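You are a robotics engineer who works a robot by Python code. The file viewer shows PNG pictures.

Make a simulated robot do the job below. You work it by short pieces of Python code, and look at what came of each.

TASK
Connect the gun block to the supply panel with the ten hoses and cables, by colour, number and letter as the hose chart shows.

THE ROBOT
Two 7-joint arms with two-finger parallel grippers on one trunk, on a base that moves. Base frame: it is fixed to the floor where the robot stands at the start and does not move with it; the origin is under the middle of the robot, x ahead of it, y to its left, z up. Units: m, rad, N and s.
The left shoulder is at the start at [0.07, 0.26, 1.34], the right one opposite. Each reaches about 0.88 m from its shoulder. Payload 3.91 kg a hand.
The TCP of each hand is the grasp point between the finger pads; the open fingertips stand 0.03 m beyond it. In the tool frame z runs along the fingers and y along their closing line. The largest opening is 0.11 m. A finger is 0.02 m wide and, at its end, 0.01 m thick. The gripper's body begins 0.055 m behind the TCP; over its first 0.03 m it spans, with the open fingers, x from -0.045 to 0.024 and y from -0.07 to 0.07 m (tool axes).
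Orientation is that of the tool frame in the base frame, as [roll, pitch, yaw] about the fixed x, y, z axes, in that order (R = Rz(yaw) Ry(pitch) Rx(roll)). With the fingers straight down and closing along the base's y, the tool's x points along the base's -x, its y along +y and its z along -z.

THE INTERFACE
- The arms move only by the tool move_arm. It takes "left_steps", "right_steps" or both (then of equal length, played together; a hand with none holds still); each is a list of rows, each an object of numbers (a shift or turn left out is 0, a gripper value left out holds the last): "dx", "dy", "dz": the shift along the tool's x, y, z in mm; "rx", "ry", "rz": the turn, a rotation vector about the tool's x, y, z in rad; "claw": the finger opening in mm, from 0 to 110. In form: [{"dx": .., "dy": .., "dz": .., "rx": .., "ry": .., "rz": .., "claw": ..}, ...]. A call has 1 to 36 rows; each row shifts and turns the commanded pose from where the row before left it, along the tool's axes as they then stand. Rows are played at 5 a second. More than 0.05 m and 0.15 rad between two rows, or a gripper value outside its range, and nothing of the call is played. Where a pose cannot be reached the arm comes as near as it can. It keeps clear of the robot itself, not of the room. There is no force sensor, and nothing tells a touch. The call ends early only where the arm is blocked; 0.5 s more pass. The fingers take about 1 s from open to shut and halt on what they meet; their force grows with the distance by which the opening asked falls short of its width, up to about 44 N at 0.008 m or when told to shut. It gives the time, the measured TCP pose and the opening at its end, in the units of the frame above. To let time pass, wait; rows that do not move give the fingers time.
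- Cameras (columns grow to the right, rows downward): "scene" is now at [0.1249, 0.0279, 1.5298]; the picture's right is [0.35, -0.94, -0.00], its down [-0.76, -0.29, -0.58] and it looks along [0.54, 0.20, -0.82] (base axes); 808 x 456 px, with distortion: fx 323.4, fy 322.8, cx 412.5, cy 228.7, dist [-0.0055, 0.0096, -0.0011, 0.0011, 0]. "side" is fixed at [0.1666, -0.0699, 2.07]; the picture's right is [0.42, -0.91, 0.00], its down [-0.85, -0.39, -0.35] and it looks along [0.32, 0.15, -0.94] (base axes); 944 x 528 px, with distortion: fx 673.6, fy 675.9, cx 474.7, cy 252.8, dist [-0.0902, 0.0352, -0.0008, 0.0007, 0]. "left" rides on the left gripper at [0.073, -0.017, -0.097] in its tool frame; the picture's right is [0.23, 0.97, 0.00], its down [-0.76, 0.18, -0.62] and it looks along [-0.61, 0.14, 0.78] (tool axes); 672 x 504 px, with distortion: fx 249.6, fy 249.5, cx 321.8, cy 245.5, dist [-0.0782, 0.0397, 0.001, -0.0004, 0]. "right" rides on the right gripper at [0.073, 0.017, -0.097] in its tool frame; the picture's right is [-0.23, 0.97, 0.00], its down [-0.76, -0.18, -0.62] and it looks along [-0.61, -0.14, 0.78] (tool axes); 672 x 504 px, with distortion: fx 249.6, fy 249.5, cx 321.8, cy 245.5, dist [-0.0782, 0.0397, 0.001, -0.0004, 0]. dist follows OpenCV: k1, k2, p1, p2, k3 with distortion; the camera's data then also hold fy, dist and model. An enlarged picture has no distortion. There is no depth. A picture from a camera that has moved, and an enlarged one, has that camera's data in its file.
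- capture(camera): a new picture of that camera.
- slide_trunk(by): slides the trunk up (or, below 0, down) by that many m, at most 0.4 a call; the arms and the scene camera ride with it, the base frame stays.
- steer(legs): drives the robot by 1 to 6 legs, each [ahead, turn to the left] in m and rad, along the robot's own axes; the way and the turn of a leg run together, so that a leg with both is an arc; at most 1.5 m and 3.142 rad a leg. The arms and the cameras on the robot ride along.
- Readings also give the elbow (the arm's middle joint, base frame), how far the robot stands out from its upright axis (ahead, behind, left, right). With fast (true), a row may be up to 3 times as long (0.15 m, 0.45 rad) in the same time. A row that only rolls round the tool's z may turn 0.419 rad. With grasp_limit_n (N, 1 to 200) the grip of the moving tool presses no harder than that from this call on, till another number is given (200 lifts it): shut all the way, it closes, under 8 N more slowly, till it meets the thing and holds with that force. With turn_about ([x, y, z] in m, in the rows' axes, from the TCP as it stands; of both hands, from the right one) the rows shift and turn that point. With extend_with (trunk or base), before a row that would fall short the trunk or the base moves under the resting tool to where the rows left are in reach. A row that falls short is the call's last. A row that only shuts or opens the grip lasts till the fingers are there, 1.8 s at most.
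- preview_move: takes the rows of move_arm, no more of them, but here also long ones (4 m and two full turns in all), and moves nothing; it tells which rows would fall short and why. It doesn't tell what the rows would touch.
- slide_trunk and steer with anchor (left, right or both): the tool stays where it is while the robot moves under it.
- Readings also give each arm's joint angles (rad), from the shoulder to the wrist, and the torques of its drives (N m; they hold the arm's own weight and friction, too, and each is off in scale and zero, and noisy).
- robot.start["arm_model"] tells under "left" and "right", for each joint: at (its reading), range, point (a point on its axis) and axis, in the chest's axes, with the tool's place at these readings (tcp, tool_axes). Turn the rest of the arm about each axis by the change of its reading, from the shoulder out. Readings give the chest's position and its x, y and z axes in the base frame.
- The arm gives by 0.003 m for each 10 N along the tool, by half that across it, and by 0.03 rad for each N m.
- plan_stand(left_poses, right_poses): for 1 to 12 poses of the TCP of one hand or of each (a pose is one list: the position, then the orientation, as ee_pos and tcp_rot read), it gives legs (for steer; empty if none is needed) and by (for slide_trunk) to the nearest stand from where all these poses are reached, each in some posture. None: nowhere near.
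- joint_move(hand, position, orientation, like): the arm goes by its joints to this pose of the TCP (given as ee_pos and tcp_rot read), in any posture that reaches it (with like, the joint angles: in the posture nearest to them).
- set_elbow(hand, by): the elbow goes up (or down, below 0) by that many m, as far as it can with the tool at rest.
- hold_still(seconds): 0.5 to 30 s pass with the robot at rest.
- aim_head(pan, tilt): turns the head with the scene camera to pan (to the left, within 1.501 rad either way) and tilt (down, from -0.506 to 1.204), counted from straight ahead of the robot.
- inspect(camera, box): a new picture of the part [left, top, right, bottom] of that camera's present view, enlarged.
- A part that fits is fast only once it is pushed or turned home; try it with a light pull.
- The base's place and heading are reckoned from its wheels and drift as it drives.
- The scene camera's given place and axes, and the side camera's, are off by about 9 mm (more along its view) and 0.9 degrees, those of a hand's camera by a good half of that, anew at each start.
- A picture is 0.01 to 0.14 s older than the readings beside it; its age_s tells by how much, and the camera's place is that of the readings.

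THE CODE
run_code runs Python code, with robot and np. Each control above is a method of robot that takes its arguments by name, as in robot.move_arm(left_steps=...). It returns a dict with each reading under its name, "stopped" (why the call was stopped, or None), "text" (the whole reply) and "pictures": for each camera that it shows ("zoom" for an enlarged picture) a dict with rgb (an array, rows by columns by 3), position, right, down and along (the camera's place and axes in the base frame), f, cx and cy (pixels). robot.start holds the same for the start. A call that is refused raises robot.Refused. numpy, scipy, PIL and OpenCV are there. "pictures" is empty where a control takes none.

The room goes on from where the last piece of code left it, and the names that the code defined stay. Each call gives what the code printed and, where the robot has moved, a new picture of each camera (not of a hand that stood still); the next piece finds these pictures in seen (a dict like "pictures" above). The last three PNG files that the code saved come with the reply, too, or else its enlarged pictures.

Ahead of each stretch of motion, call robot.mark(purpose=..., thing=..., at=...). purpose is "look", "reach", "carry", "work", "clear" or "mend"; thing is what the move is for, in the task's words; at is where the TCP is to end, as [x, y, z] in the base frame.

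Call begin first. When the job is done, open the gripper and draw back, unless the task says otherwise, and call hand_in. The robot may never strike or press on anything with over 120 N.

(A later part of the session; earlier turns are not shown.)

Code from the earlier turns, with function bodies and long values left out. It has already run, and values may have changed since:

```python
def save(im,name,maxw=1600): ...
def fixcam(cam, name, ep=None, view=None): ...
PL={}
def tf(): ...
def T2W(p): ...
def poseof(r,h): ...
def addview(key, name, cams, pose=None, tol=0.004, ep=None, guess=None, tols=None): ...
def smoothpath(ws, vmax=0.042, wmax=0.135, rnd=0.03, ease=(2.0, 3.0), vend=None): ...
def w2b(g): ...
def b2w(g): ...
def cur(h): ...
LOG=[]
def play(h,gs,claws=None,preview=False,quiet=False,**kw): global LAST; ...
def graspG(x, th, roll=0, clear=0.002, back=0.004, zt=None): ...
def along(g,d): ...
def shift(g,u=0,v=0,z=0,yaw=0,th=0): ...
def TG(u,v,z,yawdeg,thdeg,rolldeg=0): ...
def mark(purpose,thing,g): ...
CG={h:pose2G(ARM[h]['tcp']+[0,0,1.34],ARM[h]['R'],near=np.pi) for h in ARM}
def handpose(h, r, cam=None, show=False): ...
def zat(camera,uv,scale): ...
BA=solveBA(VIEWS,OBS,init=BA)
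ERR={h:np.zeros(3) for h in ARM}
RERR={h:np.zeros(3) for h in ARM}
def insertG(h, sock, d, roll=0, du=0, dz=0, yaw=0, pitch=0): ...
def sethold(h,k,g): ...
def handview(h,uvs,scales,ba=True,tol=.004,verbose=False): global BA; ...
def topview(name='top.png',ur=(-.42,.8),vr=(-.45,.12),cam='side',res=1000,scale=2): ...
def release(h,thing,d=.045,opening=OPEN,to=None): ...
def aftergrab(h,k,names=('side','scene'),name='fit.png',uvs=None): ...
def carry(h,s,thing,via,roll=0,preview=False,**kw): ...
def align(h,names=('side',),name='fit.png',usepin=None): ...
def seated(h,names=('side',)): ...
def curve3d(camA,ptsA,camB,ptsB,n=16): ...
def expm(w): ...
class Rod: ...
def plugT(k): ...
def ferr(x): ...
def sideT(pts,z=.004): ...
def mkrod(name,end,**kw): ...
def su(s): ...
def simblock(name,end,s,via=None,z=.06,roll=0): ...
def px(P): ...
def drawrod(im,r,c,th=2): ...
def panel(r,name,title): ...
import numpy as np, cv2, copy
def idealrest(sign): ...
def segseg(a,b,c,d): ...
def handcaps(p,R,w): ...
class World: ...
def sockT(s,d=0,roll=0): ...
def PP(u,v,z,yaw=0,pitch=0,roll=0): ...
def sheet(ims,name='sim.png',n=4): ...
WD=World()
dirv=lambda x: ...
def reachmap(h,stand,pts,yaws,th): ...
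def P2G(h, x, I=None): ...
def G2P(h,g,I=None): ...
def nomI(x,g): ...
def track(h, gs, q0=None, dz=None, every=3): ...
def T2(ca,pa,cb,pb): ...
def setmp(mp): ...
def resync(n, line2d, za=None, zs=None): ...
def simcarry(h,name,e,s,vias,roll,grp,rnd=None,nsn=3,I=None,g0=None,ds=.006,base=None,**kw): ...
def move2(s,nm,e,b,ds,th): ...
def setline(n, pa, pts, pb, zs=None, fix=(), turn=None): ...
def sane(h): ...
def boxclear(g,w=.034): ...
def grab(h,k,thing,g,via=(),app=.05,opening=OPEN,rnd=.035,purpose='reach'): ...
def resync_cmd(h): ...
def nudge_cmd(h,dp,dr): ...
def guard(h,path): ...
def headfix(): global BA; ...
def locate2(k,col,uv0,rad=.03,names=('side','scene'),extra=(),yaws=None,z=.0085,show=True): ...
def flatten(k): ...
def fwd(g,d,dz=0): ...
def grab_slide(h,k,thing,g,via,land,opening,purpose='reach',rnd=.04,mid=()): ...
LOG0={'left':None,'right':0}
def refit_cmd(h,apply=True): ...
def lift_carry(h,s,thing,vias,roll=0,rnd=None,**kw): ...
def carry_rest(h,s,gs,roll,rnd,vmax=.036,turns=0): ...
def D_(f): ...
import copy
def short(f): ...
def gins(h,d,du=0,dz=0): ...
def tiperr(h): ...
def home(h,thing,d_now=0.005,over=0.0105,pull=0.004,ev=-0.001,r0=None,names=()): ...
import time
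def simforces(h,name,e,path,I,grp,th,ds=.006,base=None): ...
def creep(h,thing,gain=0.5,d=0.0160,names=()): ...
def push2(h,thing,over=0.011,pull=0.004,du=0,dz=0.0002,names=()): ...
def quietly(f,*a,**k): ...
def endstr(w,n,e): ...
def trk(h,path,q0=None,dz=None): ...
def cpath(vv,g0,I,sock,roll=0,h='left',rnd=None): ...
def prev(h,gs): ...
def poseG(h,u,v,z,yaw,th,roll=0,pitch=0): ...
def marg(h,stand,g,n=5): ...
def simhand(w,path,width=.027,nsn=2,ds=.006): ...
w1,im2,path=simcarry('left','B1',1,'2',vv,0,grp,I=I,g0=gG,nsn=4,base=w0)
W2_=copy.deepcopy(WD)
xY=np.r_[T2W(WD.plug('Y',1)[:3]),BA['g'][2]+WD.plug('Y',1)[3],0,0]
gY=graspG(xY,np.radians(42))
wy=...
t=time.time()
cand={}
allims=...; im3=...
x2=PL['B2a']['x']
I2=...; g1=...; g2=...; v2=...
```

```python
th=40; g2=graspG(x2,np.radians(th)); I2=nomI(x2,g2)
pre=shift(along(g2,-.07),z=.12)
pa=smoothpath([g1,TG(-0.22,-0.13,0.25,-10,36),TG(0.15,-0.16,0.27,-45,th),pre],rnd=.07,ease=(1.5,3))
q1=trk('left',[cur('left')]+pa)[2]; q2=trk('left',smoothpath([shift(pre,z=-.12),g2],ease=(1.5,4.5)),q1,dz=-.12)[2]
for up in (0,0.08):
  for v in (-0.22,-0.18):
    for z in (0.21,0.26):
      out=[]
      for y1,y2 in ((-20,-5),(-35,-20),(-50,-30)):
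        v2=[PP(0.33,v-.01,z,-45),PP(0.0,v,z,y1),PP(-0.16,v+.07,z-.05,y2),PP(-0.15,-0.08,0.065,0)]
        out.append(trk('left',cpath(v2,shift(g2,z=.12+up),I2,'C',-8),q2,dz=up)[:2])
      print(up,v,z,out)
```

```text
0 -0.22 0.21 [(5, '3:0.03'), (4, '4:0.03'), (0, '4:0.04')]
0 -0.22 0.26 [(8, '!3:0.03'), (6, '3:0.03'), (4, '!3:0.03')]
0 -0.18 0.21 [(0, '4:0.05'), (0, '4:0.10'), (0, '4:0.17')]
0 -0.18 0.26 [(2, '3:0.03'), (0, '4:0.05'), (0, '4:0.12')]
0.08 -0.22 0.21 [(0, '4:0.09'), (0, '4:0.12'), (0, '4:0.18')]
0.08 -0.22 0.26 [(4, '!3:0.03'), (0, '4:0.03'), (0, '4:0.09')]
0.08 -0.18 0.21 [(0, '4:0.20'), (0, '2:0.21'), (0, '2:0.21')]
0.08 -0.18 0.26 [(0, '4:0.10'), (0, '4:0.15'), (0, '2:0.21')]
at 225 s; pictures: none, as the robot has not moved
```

```python
v2=[PP(0.33,-0.215,0.25,-42),PP(0.0,-0.205,0.245,-30),PP(-0.16,-0.135,0.195,-12),PP(-0.15,-0.08,0.065,0)]
print(trk('left',cpath(v2,shift(g2,z=.2),I2,'C',-8),q2,dz=.08)[:2])
w2,im3,path2=quietly(simcarry,'left','B2',0,'C',[PP(0.5425,-0.1228,0.208,-69)]+v2,-8,['B2','B1','R1','R2','R3','G1','Y'],I=I2,g0=g2,nsn=7,ds=.008,rnd=[.001,.06,.06,.05,.04])
print(endstr(w2,'B2',1),endstr(w2,'B1',1),endstr(w2,'R3',1)); sheet(im3)
print(short(handview)); print(short(addview)); print(short(handpose)); print(short(fixcam)); print(short(sethold))
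```

```text
(0, '4:0.08')
(  56 -264   8) yaw  -97 pit  -1 (   2 -181   8) yaw  -80 pit   0 (-141 -360   8) yaw  129 pit   0
zip uvs, scales call2 GET_ITER: LOAD_FAST_AND_CLEAR:uv LOAD_FAST_AND_CLEAR:s list0 GET_ITER: <L1> FOR_ITER:to L2 UNPACK_SEQUENCE: =>uv, s zat h, uv s call3 LIST_APPEND: JUMP_BACKWARD:to L1 <L2> END_FOR: ; =>zs =>uv =>s handpose h LAST zs #0 [] call3 UNPACK_SEQUENCE: =>p, R NV #0 [] #1 op+= []= h #0 [] .upper call0 str NV #0 [] call1 op+ =>key 
 addview key, h zs nomcam h, p R call3 tol #('tol',) callkw5 =>got print #'  view' key, got GET_ITER: LOAD_FAST_AND_CLEAR:g list0 GET_ITER: <L3> FOR_ITER:to L5 =>ldg, g #0 [] #'s' cmpbool(==) ifto L4 JUMP_BACKWARD:to L3 <L4> g #2 #None BINARY_SLICE: LIST_APPEND: JUMP_BACKWARD:to L3 <L5> END_FOR: ; =>g sum #<code object <genexpr> at 0x7fb4dab41430, file "<string>", line 16> MAKE_FUNCTION: got GET_ITER: call0 call1 #'marks' call5 ; 
 got ifnotto L14 
 solveBA VIEWS OBS BA verbose #('init', 'verbose') callkw4 =>GBA 
 zip OBS BA #'r' [] call2 GET_ITER: LOAD_FAST_AND_CLEAR:o LOAD_FAST_AND_CLEAR:r list0 GET_ITER: <L6> FOR_ITER:to L8 UNPACK_SEQUENCE: =>o, r np .abs r call1 .max call0 #3 cmpbool(>) ifto L7 JUMP_BACKWARD:to L6 <L7> o LIST_APPEND: JUMP_BACKWARD:to L6 <L8> END_FOR: ; =>bad =>o =>r 
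 bad ifnotto L14 
 print #'  outliers' bad GET_ITER: LOAD_FAST_AND_CLEAR:o list0 GET_ITER: <L9> FOR_ITER:to L10 =>ldo, o #None #2 BINARY_SLICE: LIST_APPEND: JUMP_BACKWARD:to L9 <L10> END_FOR: ; =>o call2 ; OBS GET_ITER: LOAD_FAST_AND_CLEAR:o list0 GET_ITER: <L11> FOR_ITER:to L13 =>ldo, o bad CONTAINS_OP: ifto L12 JUMP_BACKWARD:to L11 <L12> o LIST_APPEND: JUMP_BACKWARD:to L11 <L13> END_FOR: ; =>o OBS #None #None STORE_SLICE: solveBA VIEWS OBS BA #False #('init', 'verbose') callkw4 =>GBA 
 <L14> zs GET_ITER: LOAD_FAST_AND_CLEAR:z list0 GET_ITER: <L15> FOR_ITER:to L16 =>z fixcam withpose z list1 nomcam h, p R call3 LIST_EXTEND: CALL_INTRINSIC_1:INTRINSIC_LIST_TO_TUPLE CALL_FUNCTION_EX: h, key #('view',) callkw3 LIST_APPEND: JUMP_BACKWARD:to L15 <L16> END_FOR: ; =>cams =>z 
 tcp_of h cams #0 [] #'position' [] camR cams #0 [] call1 call3 UNPACK_SEQUENCE: =>pt =>Rt seterr h pt Rt call3 ; 
 cams pt Rt tup3 RET ; =>s =>uv RERAISE: ; =>g RERAISE: ; =>r =>o RERAISE: ; =>o RERAISE: ; =>o RERAISE: ; =>z RERAISE:
MAKE_CELL:key MAKE_CELL:Rw MAKE_CELL:c MAKE_CELL:got MAKE_CELL:w 
 ep POP_JUMP_IF_NOT_NONE:to L1 EP JUMP_FORWARD:to L2 <L1> ep <L2> =>ep 
 cams #0 [] =>ldc0, pose POP_JUMP_IF_NONE:to L3 pose JUMP_FORWARD:to L4 <L3> np .array c0 #'position' [] call1 camR c0 call1 tup2 <L4> UNPACK_SEQUENCE: =>p, R 
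 dict name, p R, name #'side' cmpbool(==) ifnotto L5 #0 JUMP_FORWARD:to L6 <L5> ep <L6> #('cam', 'p', 'R', 'ep') callkw4 VIEWS key []= 
 OBS GET_ITER: LOAD_FAST_AND_CLEAR:o list0 GET_ITER: <L7> FOR_ITER:to L9 =>ldo, o #0 [] key cmpbool(!=) ifto L8 JUMP_BACKWARD:to L7 <L8> o LIST_APPEND: JUMP_BACKWARD:to L7 <L9> END_FOR: ; =>o OBS #None #None STORE_SLICE: BUILD_MAP: =>got 
 cams GET_ITER: <L10> EXTENDED_ARG: FOR_ITER:to L21 =>c 
 dict c call1 =>c c .update p, R #None #None BUILD_SLICE: #0 tup2 [] R #None #None BUILD_SLICE: #1 tup2 [] R #None #None BUILD_SLICE: #2 tup2 [] #('position', 'right', 'down', 'along') callkw4 ; fixcam c name, ep key #('view',) callkw4 =>w 
 guess POP_JUMP_IF_NONE:to L11 w .update guess #0 [] guess #1 [] #None #None BUILD_SLICE: #0 tup2 [] guess #1 [] #None #None BUILD_SLICE: #1 tup2 [] guess #1 [] #None #None BUILD_SLICE: #2 tup2 [] #('position', 'right', 'down', 'along') callkw4 ; 
 <L11> camR w call1 =>Rw 
 Rw c got key w tup5 #<code object put at 0x7fb4dafb3870, file "<string>", line 62> MAKE_FUNCTION: SET_FUNCTION_ATTRIBUTE:closure =>put 
 list LET call1 range #1 #11 call2 GET_ITER: LOAD_FAST_AND_CLEAR:i list0 GET_ITER: <L12> FOR_ITER:to L13 =>i str i call1 LIST_APPEND: JUMP_BACKWARD:to L12 <L13> END_FOR: ; =>i op+ GET_ITER: <L14> FOR_ITER:to L17 =>s 
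 findsock w s, tols ifto L15 ; tol <L15> call3 =>f 
 f POP_JUMP_IF_NOT_NONE:to L16 JUMP_BACKWARD:to L14 <L16> put #'s_' s op+ f #0 [] #5e-05 #0.3 call4 ; JUMP_BACKWARD:to L14 
 <L17> END_FOR: ; 
 SPK .items call0 GET_ITER: <L18> FOR_ITER:to L20 UNPACK_SEQUENCE: =>k =>xy 
 findspk w BA .get k xy call2 tol call3 =>f 
 f POP_JUMP_IF_NOT_NONE:to L19 JUMP_BACKWARD:to L18 <L19> put k f #0 [] #0.00015 #0.5 call4 ; JUMP_BACKWARD:to L18 
 <L20> END_FOR: ; EXTENDED_ARG: JUMP_BACKWARD:to L10 
 <L21> END_FOR: ; 
 OBS .extend got .values call0 call1 ; sorted got call1 RET ; =>o RERAISE: ; =>i RERAISE:
poseof r, h call2 UNPACK_SEQUENCE: =>p, R p list1 =>ldps, R list1 =>Rs 
 cam POP_JUMP_IF_NONE:to L1 
 camR cam call1 NM h [] #1 [] .T op@ =>ldRc, ps .append np .array cam #'position' [] call1 Rc NM h [] #0 [] op@ op- call1 ; Rs .append Rc call1 ; 
 <L1> fk h np .array r, h #'_joint angles' op+ [] call1 call2 UNPACK_SEQUENCE: =>t, Rf ; =>_ Rot .from_matrix np .array r #'chest axes' [] call1 .T call1 .as_matrix call0 =>Rch 
 np .array r #'chest position' [] call1 Rch, t op@ op+ =>ldpf, Rch Rf op@ =>Rf 
 np .mean ps #0 call2 =>pm Rot .from_matrix np .array Rs call1 call1 .mean call0 .as_matrix call0 =>Rm 
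 show ifnotto L4 
 G2pose CG h [] call1 UNPACK_SEQUENCE: =>pc =>Rc 
 zip #'tcp' #'cam' list2 #None len ps call1 BINARY_SLICE: #'fk' list1 op+ ps, pf list1 op+ Rs, Rf list1 op+ call3 GET_ITER: <L2> FOR_ITER:to L3 UNPACK_SEQUENCE: =>nm =>a =>b print #'  ' nm a pc op- tf call0 #1 [] op@ #1000.0 op* .round #1 call1 _log b Rc .T op@ call1 tf call0 #1 [] op@ #1000.0 op* .round #1 call1 call4 ; JUMP_BACKWARD:to L2 <L3> END_FOR: ; 
 <L4> pm, Rm tup2 RET
dict cam call1 =>c 
 view POP_JUMP_IF_NONE:to L1 view BA #'pose' [] CONTAINS_OP: ifnotto L1 BA #'pose' [] view [] UNPACK_SEQUENCE: =>p, R JUMP_FORWARD:to L4 
 <L1> BA #'m' name tup2 [] =>m camR cam call1 =>R0 np .array cam #'position' [] call1 R0, m #None #3 BINARY_SLICE: op@ op+ =>ldp, R0 Rot .from_rotvec m #3 #None BINARY_SLICE: call1 .as_matrix call0 op@ =>R 
 ep POP_JUMP_IF_NOT_NONE:to L2 EP JUMP_FORWARD:to L3 <L2> ep <L3> =>ep 
 ep ifnotto L4 name #'side' cmpbool(!=) ifnotto L4 #'e' ep tup2 BA CONTAINS_OP: ifnotto L4 
 BA #'e' ep tup2 [] =>e Rot .from_rotvec #0 #0 e #2 [] list3 call1 .as_matrix call0 =>ldRe, Re p op@ np .array e #0 [] e #1 [] #0 list3 call1 op+ =>ldp, Re R op@ =>R 
 <L4> c .update p, R #None #None BUILD_SLICE: #0 tup2 [] R #None #None BUILD_SLICE: #1 tup2 [] R #None #None BUILD_SLICE: #2 tup2 [] #('position', 'right', 'down', 'along') callkw4 ; c RET
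G2pose g call1 UNPACK_SEQUENCE: =>p, R PL k [] #'x' [] =>ldx, R .T x #None #3 BINARY_SLICE: p op- op@ =>c #0 c #1 []= 
 dict k PL k [] #'col' [] c, R .T plugR g #3 [] x #4 [] g #5 [] call3 op@ g #4 [] #('k', 'col', 'c', 'R', 'th') callkw5 INH h []= RETURN_CONST:None
at 225 s; pictures: sim.png
```

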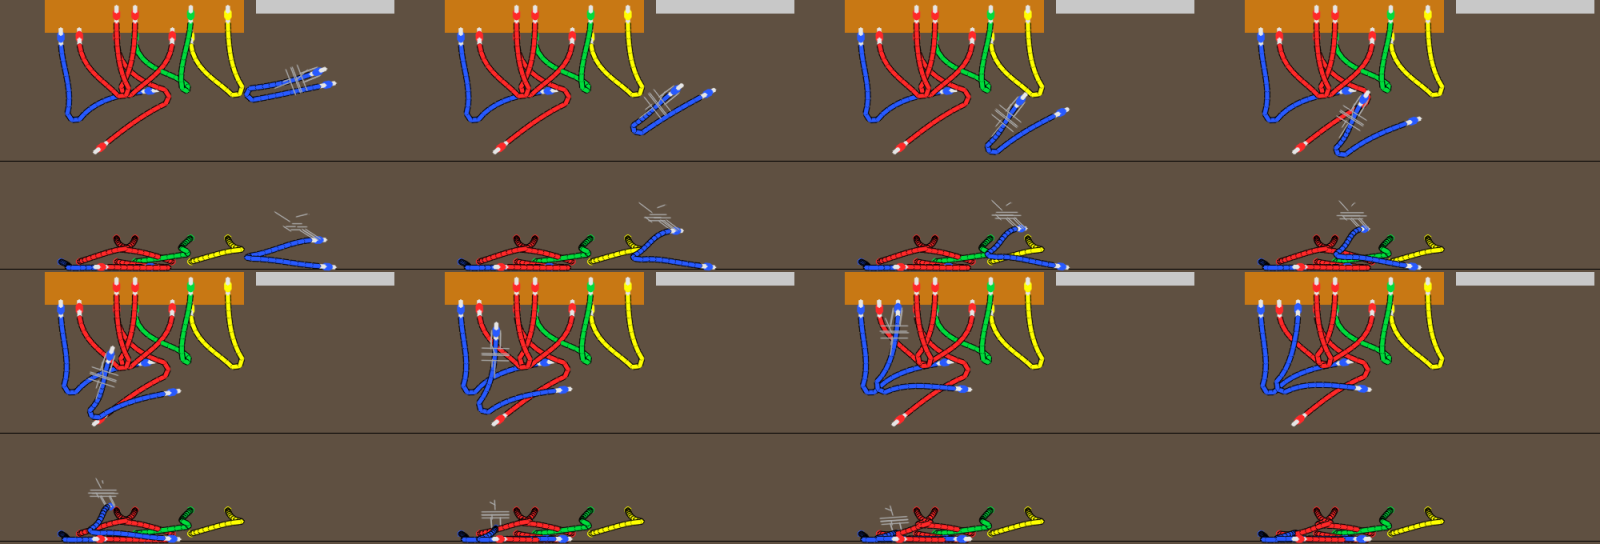

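```python
def trunk(by,**kw):
    global LAST
    z0=LAST['chest position'][2]
    r=robot.slide_trunk(by=by,**kw); LAST=r
    print('  trunk',r['stopped'],'chest dz %.1f'%((r['chest position'][2]-z0)*1000),'t=%.1f'%r['clock'])
    if r['stopped']: print(r['text'])
    for h in ('left','right'):
        if kw.get('anchor') not in (h,'both'): CG[h][2]+=by
    for h in ('left','right'):
        p,R=poseof(r,h); print('   ',h,((p-CG[h][:3])@tf()[1]*1000).round(1))
    return r
release('left','blue hose end in A',d=.045,opening=32)
z=zat('left',(330,190),4); save(z['rgb'],'z.png')
refit_cmd('left')
mark('reach','second blue hose, first plug',g2)
pa=smoothpath([cur('left'),TG(-0.22,-0.13,0.25,-10,36),TG(0.15,-0.16,0.27,-45,th),pre],rnd=.07,ease=(1.5,3))
guard('left',pa); play('left',pa)
trunk(-.12)
cams,pt,Rt=handview('left',[(130,120),(330,100),(540,120)],(2.6,2.6,2.6))
```

```text
cmd offset 20 [-0.   0.3 -0.2] [-0.1 -0.3 -0.3]
  margins 3:0.55 4:0.48 4:0.27 4:0.23 4:0.32 5:0.56 2:0.66 2:0.41 2:0.39
left t=231.3 stopped None err(table mm) [ 1.9  0.2 -0.2] rot mrad [ 1.8 -1.3 -3.3] grip 32.2 q [ 1.51 -0.03 -1.8   1.09 -0.66 -0.14 -1.32]
  trunk None chest dz -115.2 t=233.3
    left [ 1.   1.1 -0.2]
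    right [ 1.7  0.1 -0. ]
  view L71 [] 2 marks
  true-cmd [ 0.9 -0.3 -0.7] [ 3.6 -3.3 -2.5]
at 233 s; pictures: scene, right, left, side, z.png
```

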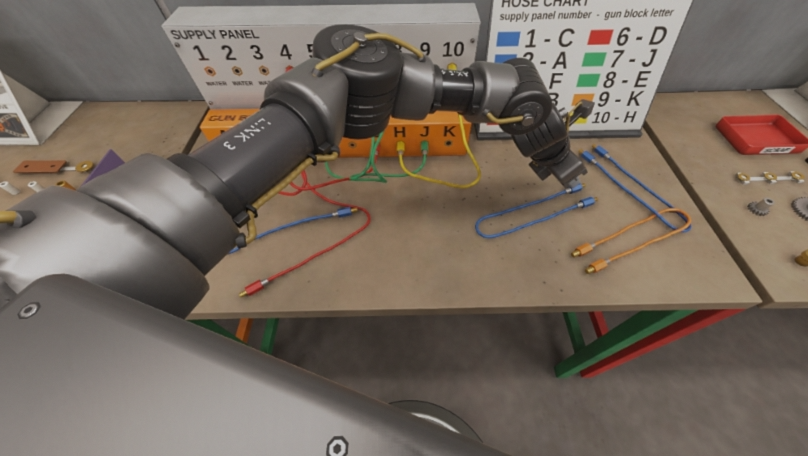

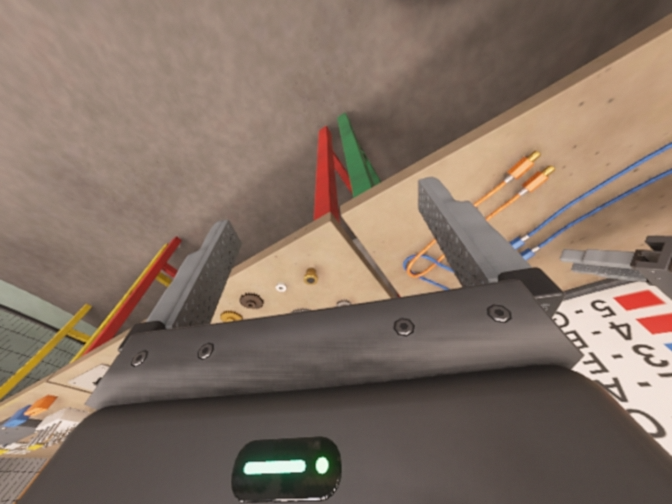

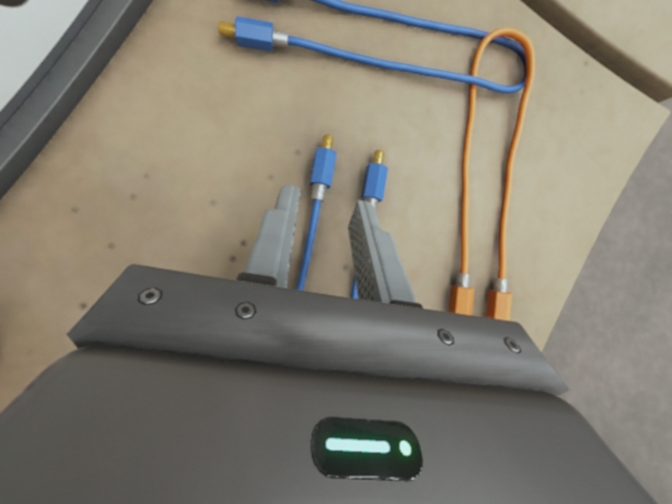

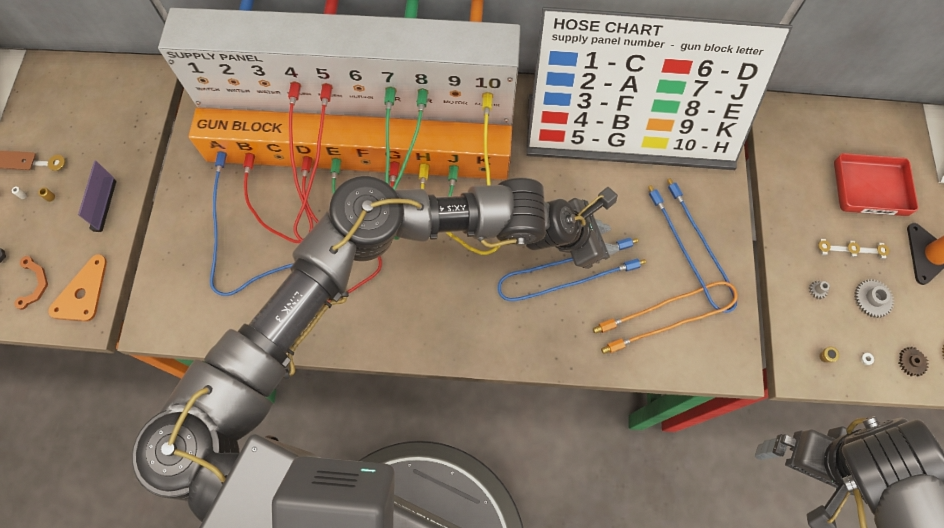

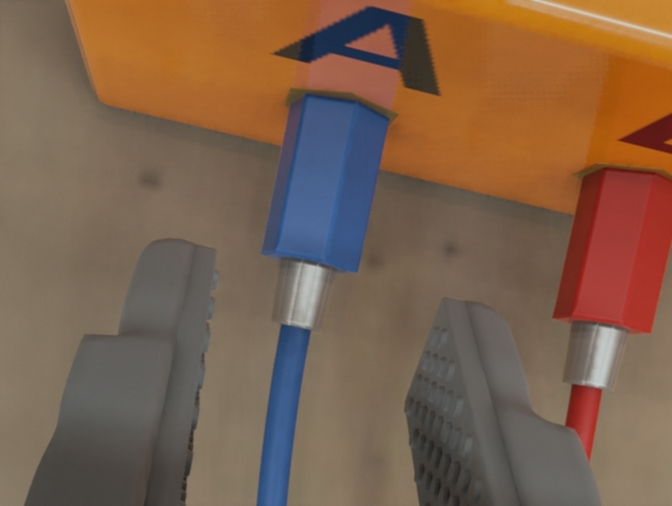

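```python
ERR['left'][:]=0; RERR['left'][:]=0
print(grab('left','B2a','second blue hose, first plug',g2,via=[],app=.03,rnd=.005,opening=32))
aftergrab('left','B2a')
```

```text
margins 2:0.30 2:0.16
left t=235.0 stopped None err(table mm) [ 2.8 -0.2  0.6] rot mrad [ 1.4 -2.5 -5. ] grip 17.3 q [ 1.39 -0.26 -1.91  0.58 -0.56  0.08 -1.44]
0.0173
  view L72 [] 0 marks
  true-cmd [ 2.3 -0.3 -0. ] [ 1.8 -2.5 -5.1]
  in-hand shift(table mm) [-0.36 -0.05  0.35] deg [0.1 0.6 1.1] y_tool -0.08 n 86 med 0.105 inl 0.72 sd [0.11 0.13 0.29] [0.3 0.5 2.2]
  in tool: c [-3.31 -0.08 26.46] tilt to axis 39.6 pad below axis 7.0 skew -0.1 grip 17.3
at 235 s; pictures: scene, left, side, fit.png
```

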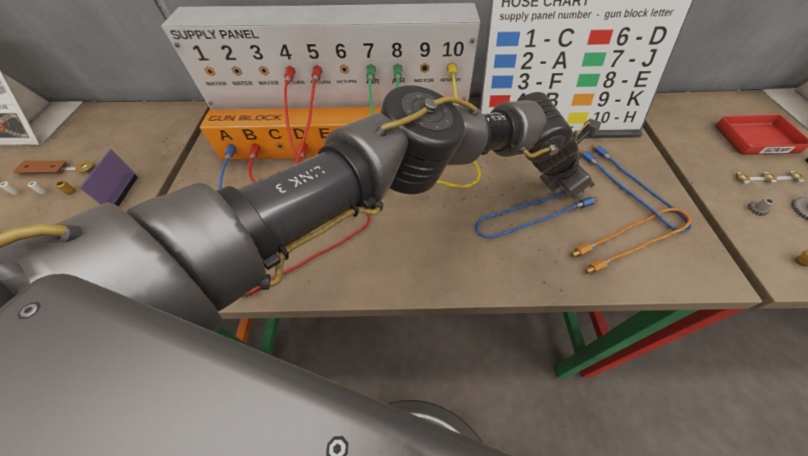

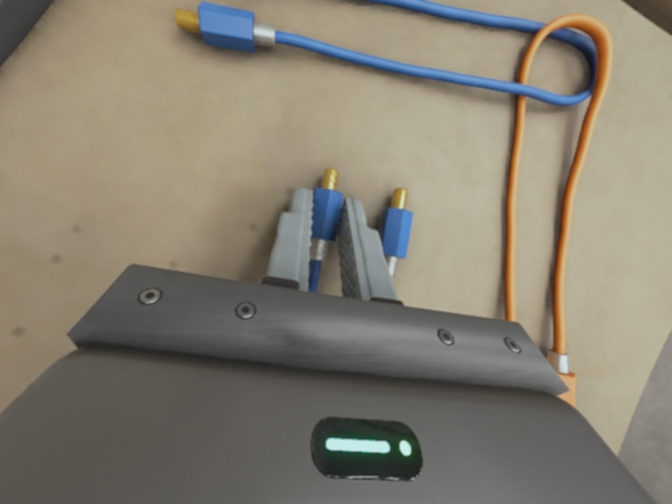

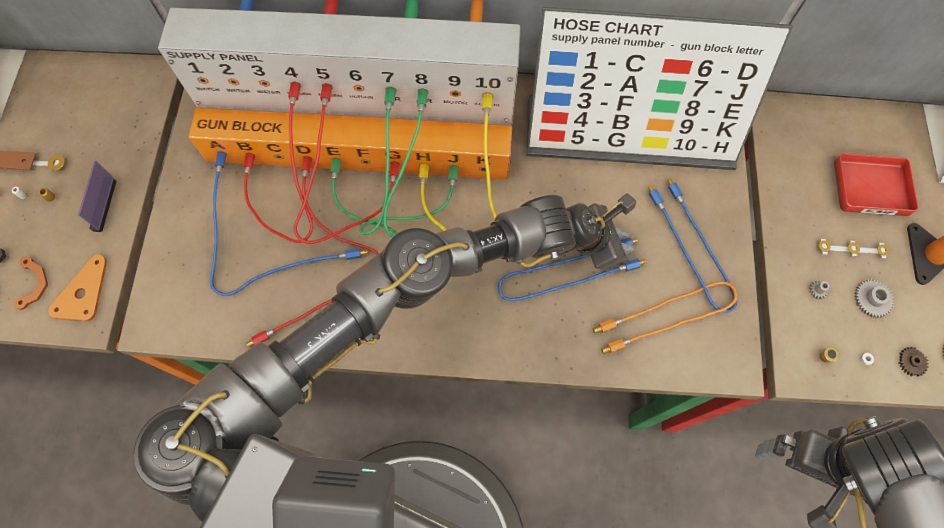

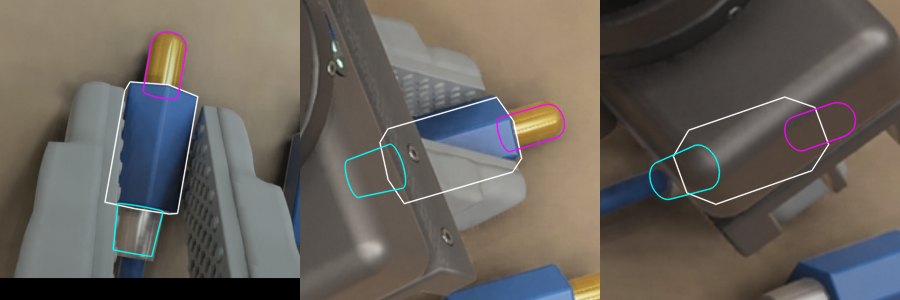

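```python
ERR['left'][:]=0; RERR['left'][:]=0
print(LAST['trunk travel left (down, up)'])
mark('carry','second blue hose to block socket C',insertG('left','C',0,np.radians(-8)))
r=trunk(.195)
print(r['left_grip_width'], r['trunk travel left (down, up)'])
if r['left_grip_width']>0.012:
    carry('left','C','second blue hose to block socket C',[P2G('left',v) for v in v2],roll=np.radians(-8),rnd=[.06,.06,.05,.04])
    align('left',names=()); print(tiperr('left')*1000)
```

```text
[-0.73, 0.21]
  trunk None chest dz 190.6 t=238.0
    left [ 2.7  1.  -1.3]
    right [ 1.5 -0.1 -1.6]
0.0173 [-0.925, 0.015]
  margins 2:0.21 2:0.49 5:0.37 5:0.22 4:0.16 4:0.07 4:0.19 4:0.44 4:0.77 3:0.85 3:0.88
left t=244.3 stopped None err(table mm) [ 3.   2.  -1.1] rot mrad [-2.9  2.7  1.5] grip 17.3 q [ 0.93  1.08 -1.77  1.45 -0.09 -0.48 -1.08]
  view L73 ['C'] 2 marks
  true-cmd [ 2.   1.5 -0.6] [-3.5  2.7  1.5]
  tip-socket u 1.90 z -0.75, face gap 19.10, yaw 0.1 pitch -0.2
  in-hand shift(table mm) [ 0.07 -0.15 -0.02] deg [ 0.   0.  -0.1] y_tool -0.02 n 10 med 0.006 inl 0.90 sd [0.2  0.44 0.3 ] [0.4 0.7 1.7]
  tip-socket u 1.94 z -0.76, face gap 19.25, yaw 0.1 pitch -0.2
[-2.0297893   0.58660261]
at 244 s; pictures: scene, right, left, side, fit.png
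```

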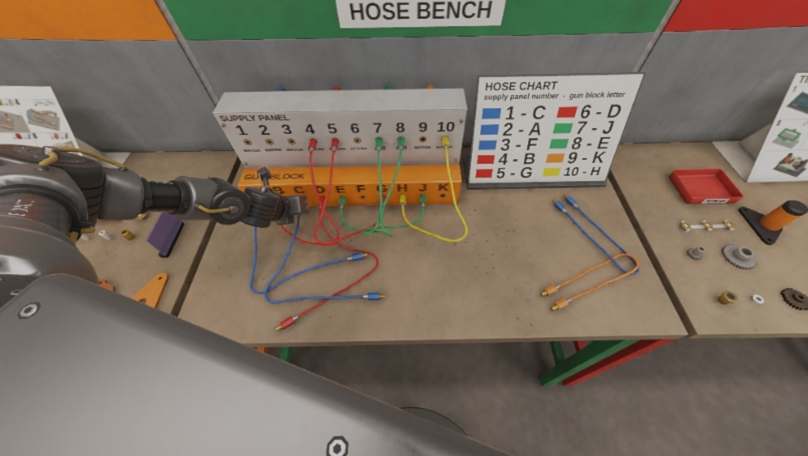

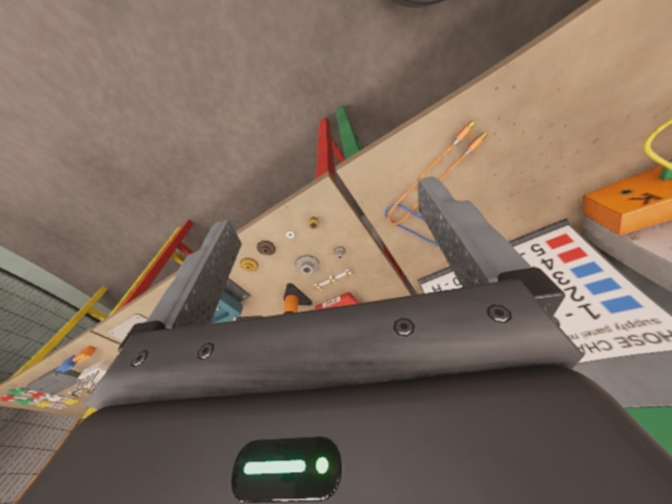

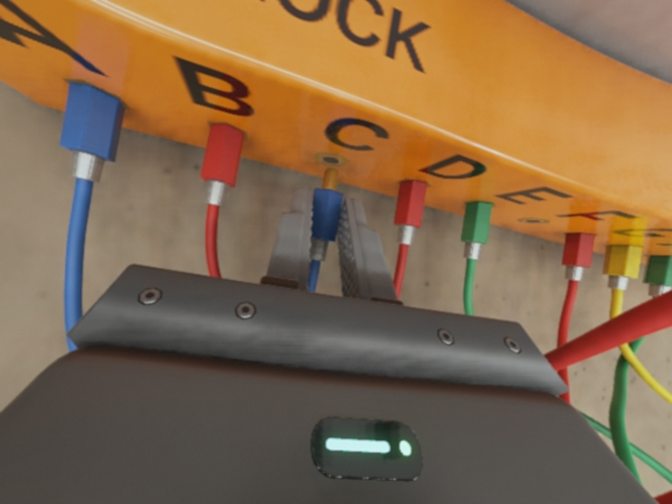

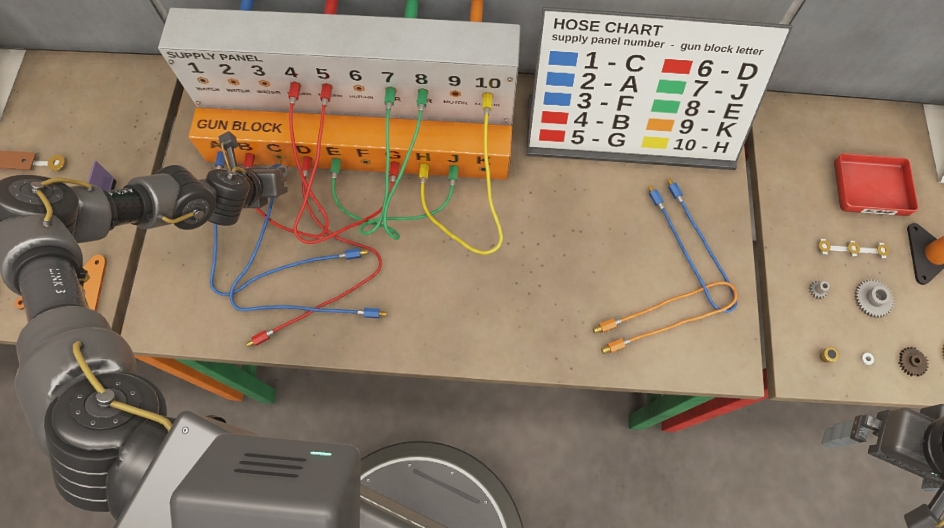

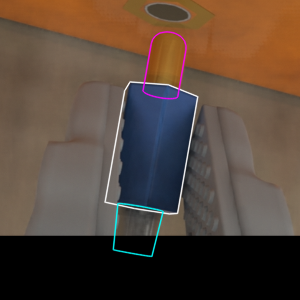

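```python
creep('left','second blue hose into block socket C',gain=.85)
```

```text
view L74 [] 2 marks
  true-cmd [ 2.4  1.4 -1. ] [ 4.1 -3.2  2.2]
  tip-socket u 0.75 z -0.26, face gap 15.84, yaw 0.0 pitch 0.4
  in-hand shift(table mm) [ 0.05 -0.15 -0.02] deg [ 0.   0.  -0.1] y_tool -0.03 n 10 med 0.009 inl 0.90 sd [0.2  0.44 0.3 ] [0.4 0.7 1.7]
  tip-socket u 0.78 z -0.28, face gap 15.98, yaw 0.1 pitch 0.4
  next correction [-0.64  0.61]
at 245 s; pictures: scene, side, fit.png
```

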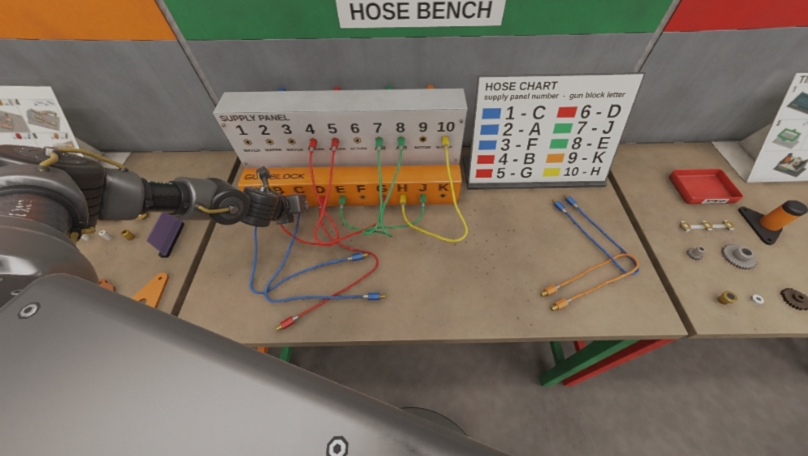

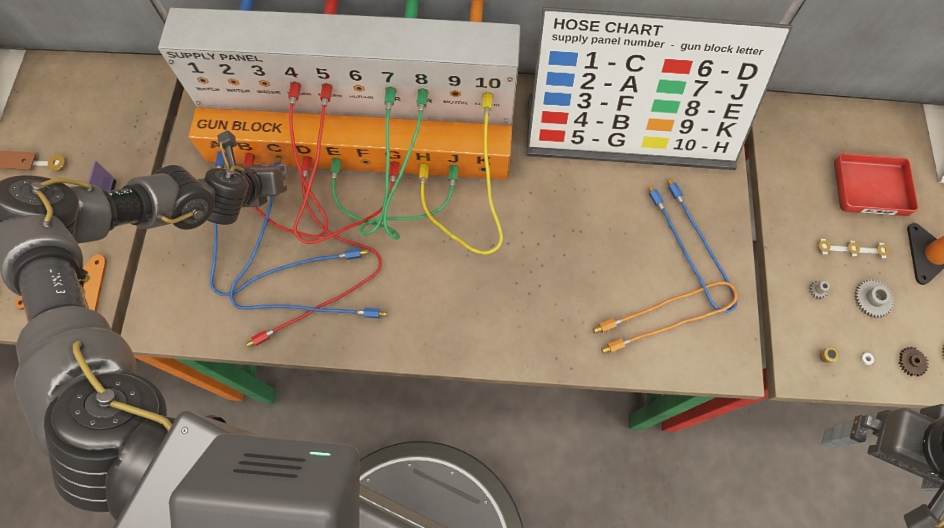

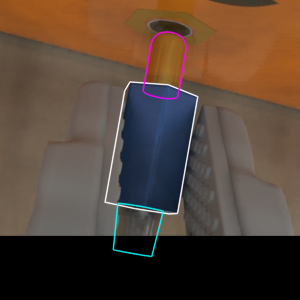

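```python
print(push2('left','second blue hose into block socket C',du=.0003,dz=0,over=.012,pull=.006))
```

```text
entered: gap 6.7
  pressed: gap 0.3 force [-0.8 15.   3.5]
  pulled: gap -0.9 force [-0.1 -9.8  3.7]
  view L75 [] 2 marks
  true-cmd [ 2.2  6.  -0.6] [8.4 0.9 1.4]
  in-hand shift(table mm) [ 0.23 -0.18 -0.06] deg [ 0.1  0.  -0.1] y_tool 0.14 n 10 med 0.014 inl 0.90 sd [0.27 0.51 0.49] [0.6 1.1 1.7]
  tip-socket u 0.22 z 0.56, face gap 0.06, yaw 0.1 pitch 0.3
True
at 249 s; pictures: scene, left, side, seat.png
```

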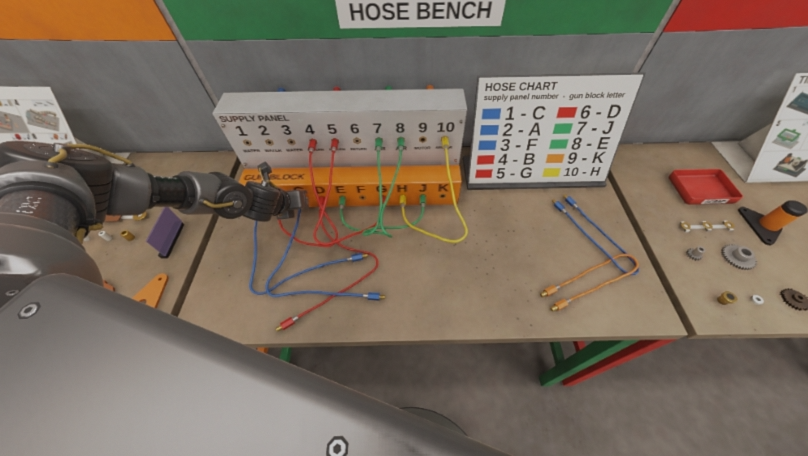

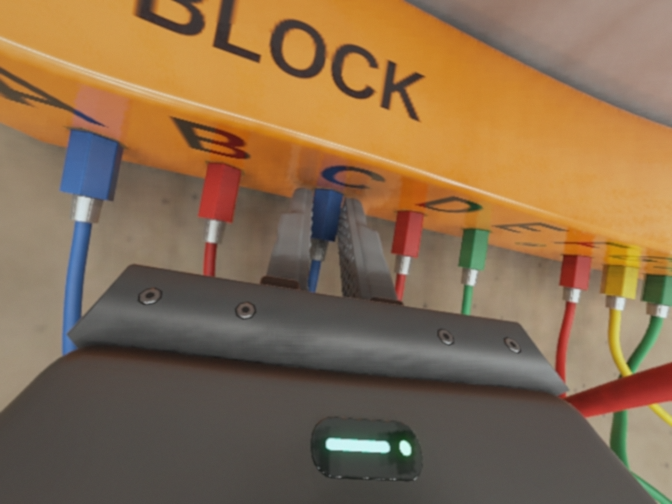

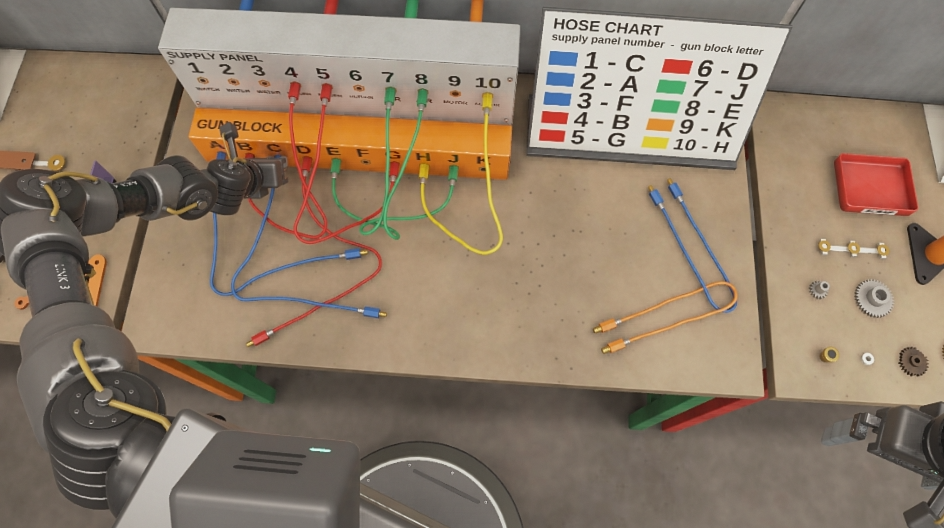

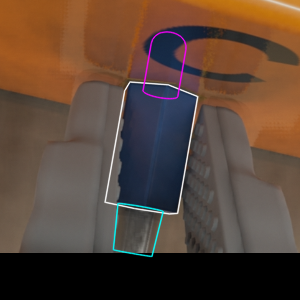

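```python
ix=[i for i in range(len(LOG)) if LOG[i][0]=='left' and abs(LOG[i][2]['clock']-235.0)<.15]; print(ix); LOG0['left']=ix[0]
refit_cmd('left')
WD.merge(w2.only(['B2']))
locate2('B2b','blue',(0.063,-0.287),0.025)
topview(ur=(-0.42,0.3),vr=(-0.43,0.05),res=2000,scale=2)
```

```text
[98]
  cmd offset 2 [ 3.   1.8 -0.6] [-0.9 -1.  -2.4]
  scores [1.6, 1.6]
  B2b [  72.2 -291.9    7.1] [-95.1  -1.3  -1.1] n 359 med 0.032 inl 0.94 sd [0.05 0.05 0.17]
at 249 s; pictures: loc.png, top.png
```

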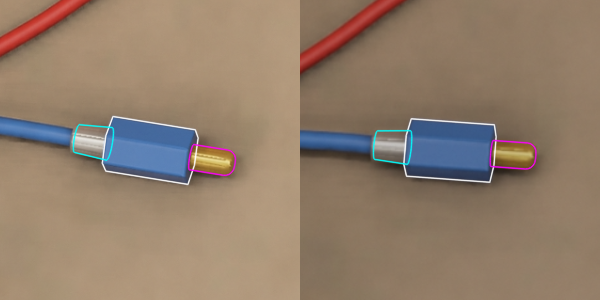

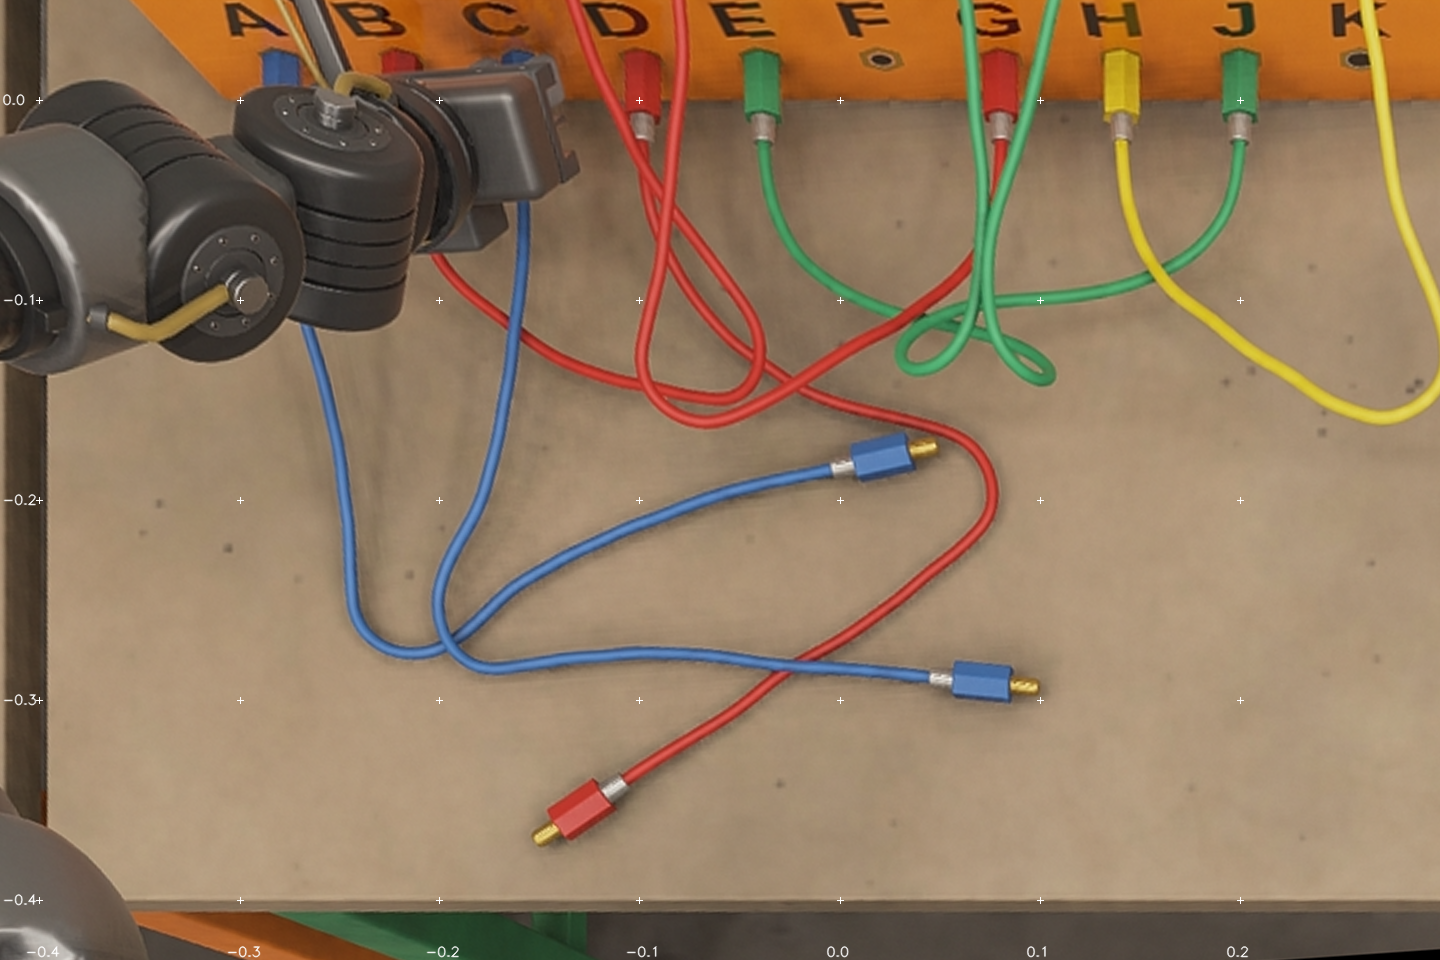

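```python
x=PL['B2b']['x']; x[2]=BA['g'][8]+.0083; x[4]=0
setline('B2',sockT('C',0,np.radians(-8)),[(-0.146,-0.09,.042),(-0.152,-0.15,.038),(-0.172,-0.205,.025),(-0.195,-0.25,.012),(-0.193,-0.272,.0095),(-0.175,-0.284,.005),(-0.10,-0.277),(-0.03,-0.282,.0095),(0.02,-0.287,.007)],plugT('B2b'),fix=(0,))
th=40
gG=graspG(x,np.radians(th),back=.005); I=nomI(x,gG)
g1=along(cur('left'),-.045)
via=[TG(-0.17,-0.19,0.165,-25,th,-4),TG(-0.06,-0.295,0.13,-85,th)]
p=smoothpath([g1]+via+[along(gG,-.045),gG],rnd=.05,ease=(1.5,4.5))
bad,m,q0=trk('left',[cur('left')]+p); print(bad,m,len(p),q0.round(2))
grp=['B2','B1','R1','R2','R3']
w0=WD.only(grp); w0.settle(10); ims=simhand(w0,[cur('left'),g1]+p,nsn=2)
vv=[PP(0.062,-0.29,0.08,-92),PP(-0.07,-0.26,0.20,-62),PP(-0.23,-0.15,0.225,-18),PP(-0.261,-0.05,0.21,0)]
w1,im2,path=simcarry('left','B2',1,'1',vv,0,grp,I=I,g0=gG,nsn=5,base=w0)
print(trk('left',path,q0)[:2],prev('left',p+path)[:200])
sheet(ims+im2)
```

```text
0 4:0.47 18 [ 0.71  0.97 -1.6   1.73 -0.34 -0.03 -2.47]
  hand forces [0.1, 0.1, 0.1, 0.1, 0.1, 0.1, 0.1, 0.1, 0.1, 0.1, 0.1, 0.1, 0.1, 0.1, 0.1, 0.1, 0.1, 0.2, 0.2]
  B2 fixed | fixed
  B1 fixed | [  -1 -180    8] [-80   0   0]
  R1 fixed | fixed
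  R2 fixed | fixed
  R3 fixed | [-143 -360    8] [127   0   0]
  rows 21 max contact 0.20
(0, '4:0.26') every row is in reach
at 249 s; pictures: scene, side, sim.png
```

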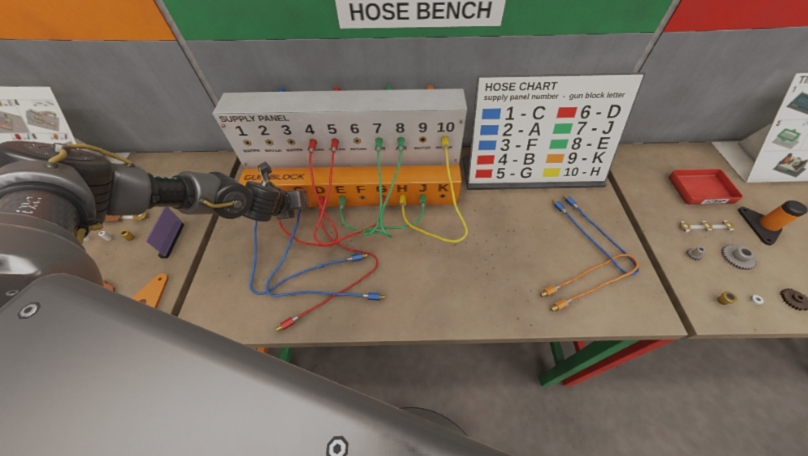

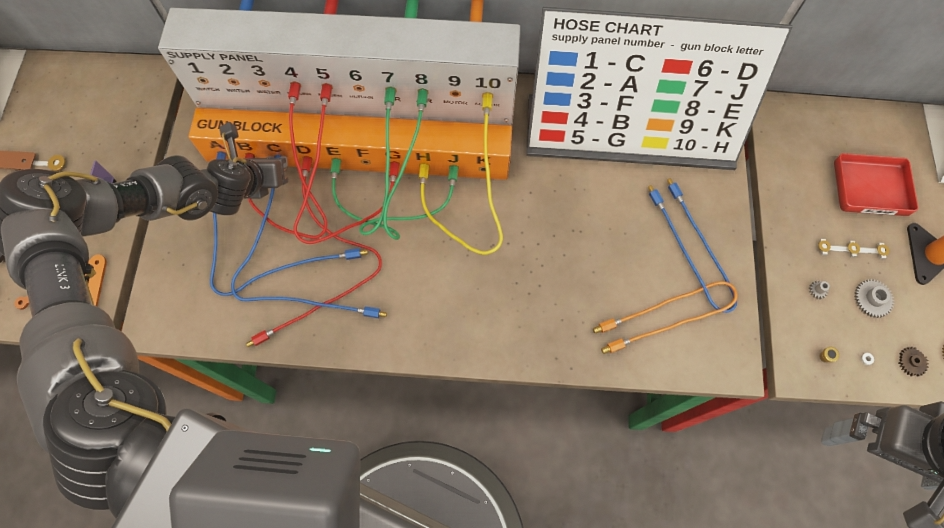

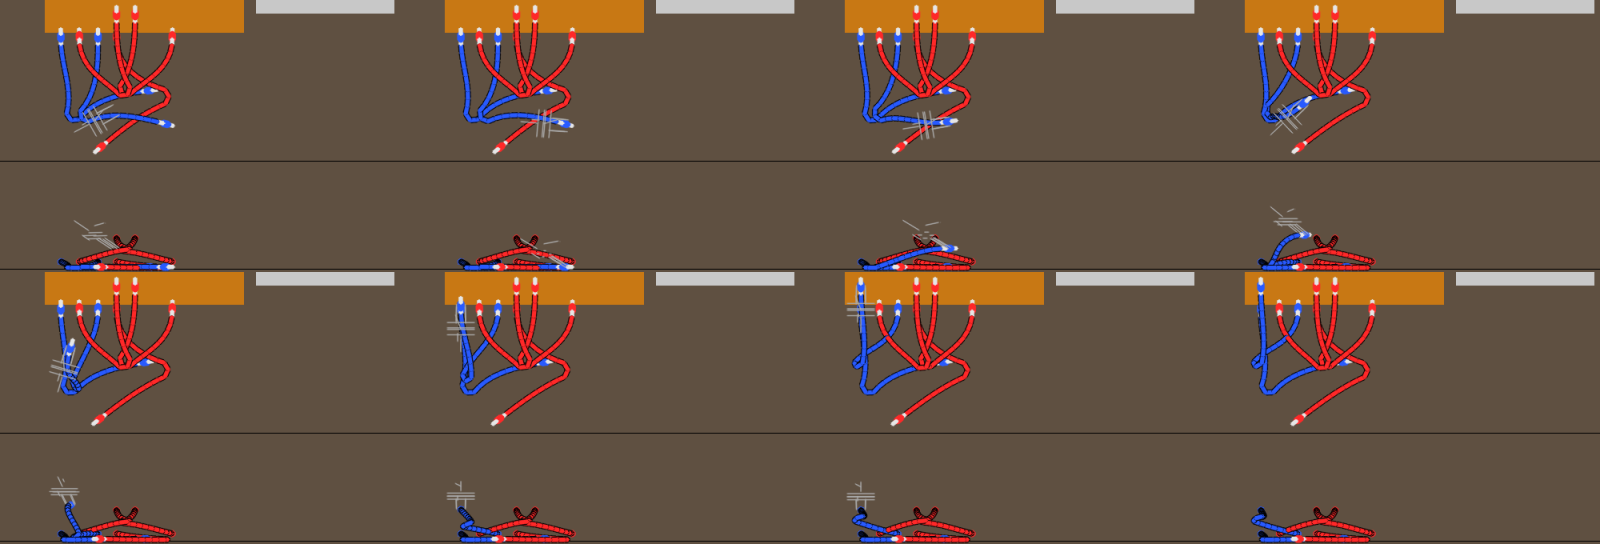

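```python
release('left','second blue hose end in C',d=.045,opening=30)
z=zat('left',(330,190),4); save(z['rgb'],'z.png')
refit_cmd('left')
print(grab('left','B2b','second blue hose, free plug',gG,via=via,app=.045,rnd=.05,opening=30))
aftergrab('left','B2b')
```

```text
cmd offset 2 [0.4 0.1 1.1] [2.5 0.6 0.1]
  margins 3:0.81 4:0.52 4:0.47 4:0.48 4:0.55 7:0.58 7:0.58
left t=255.5 stopped None err(table mm) [-0.2  0.5 -0.1] rot mrad [ 1.8 -2.   4.8] grip 17.5 q [ 0.89  0.96 -1.89  1.74 -0.18 -0.01 -2.39]
0.0175
  view L77 [] 0 marks
  true-cmd [-1.4  0.  -0.3] [ 2.7 -2.8  3.7]
  in-hand shift(table mm) [ 0.06 -0.36 -0.31] deg [-0.  -1.3 -0.1] y_tool 0.36 n 270 med 0.048 inl 0.86 sd [0.06 0.04 0.14] [0.2 0.4 0.7]
  in tool: c [ 0.2   0.36 29.88] tilt to axis 41.5 pad below axis 6.8 skew 0.0 grip 17.5
at 256 s; pictures: scene, left, side, z.png, fit.png
```

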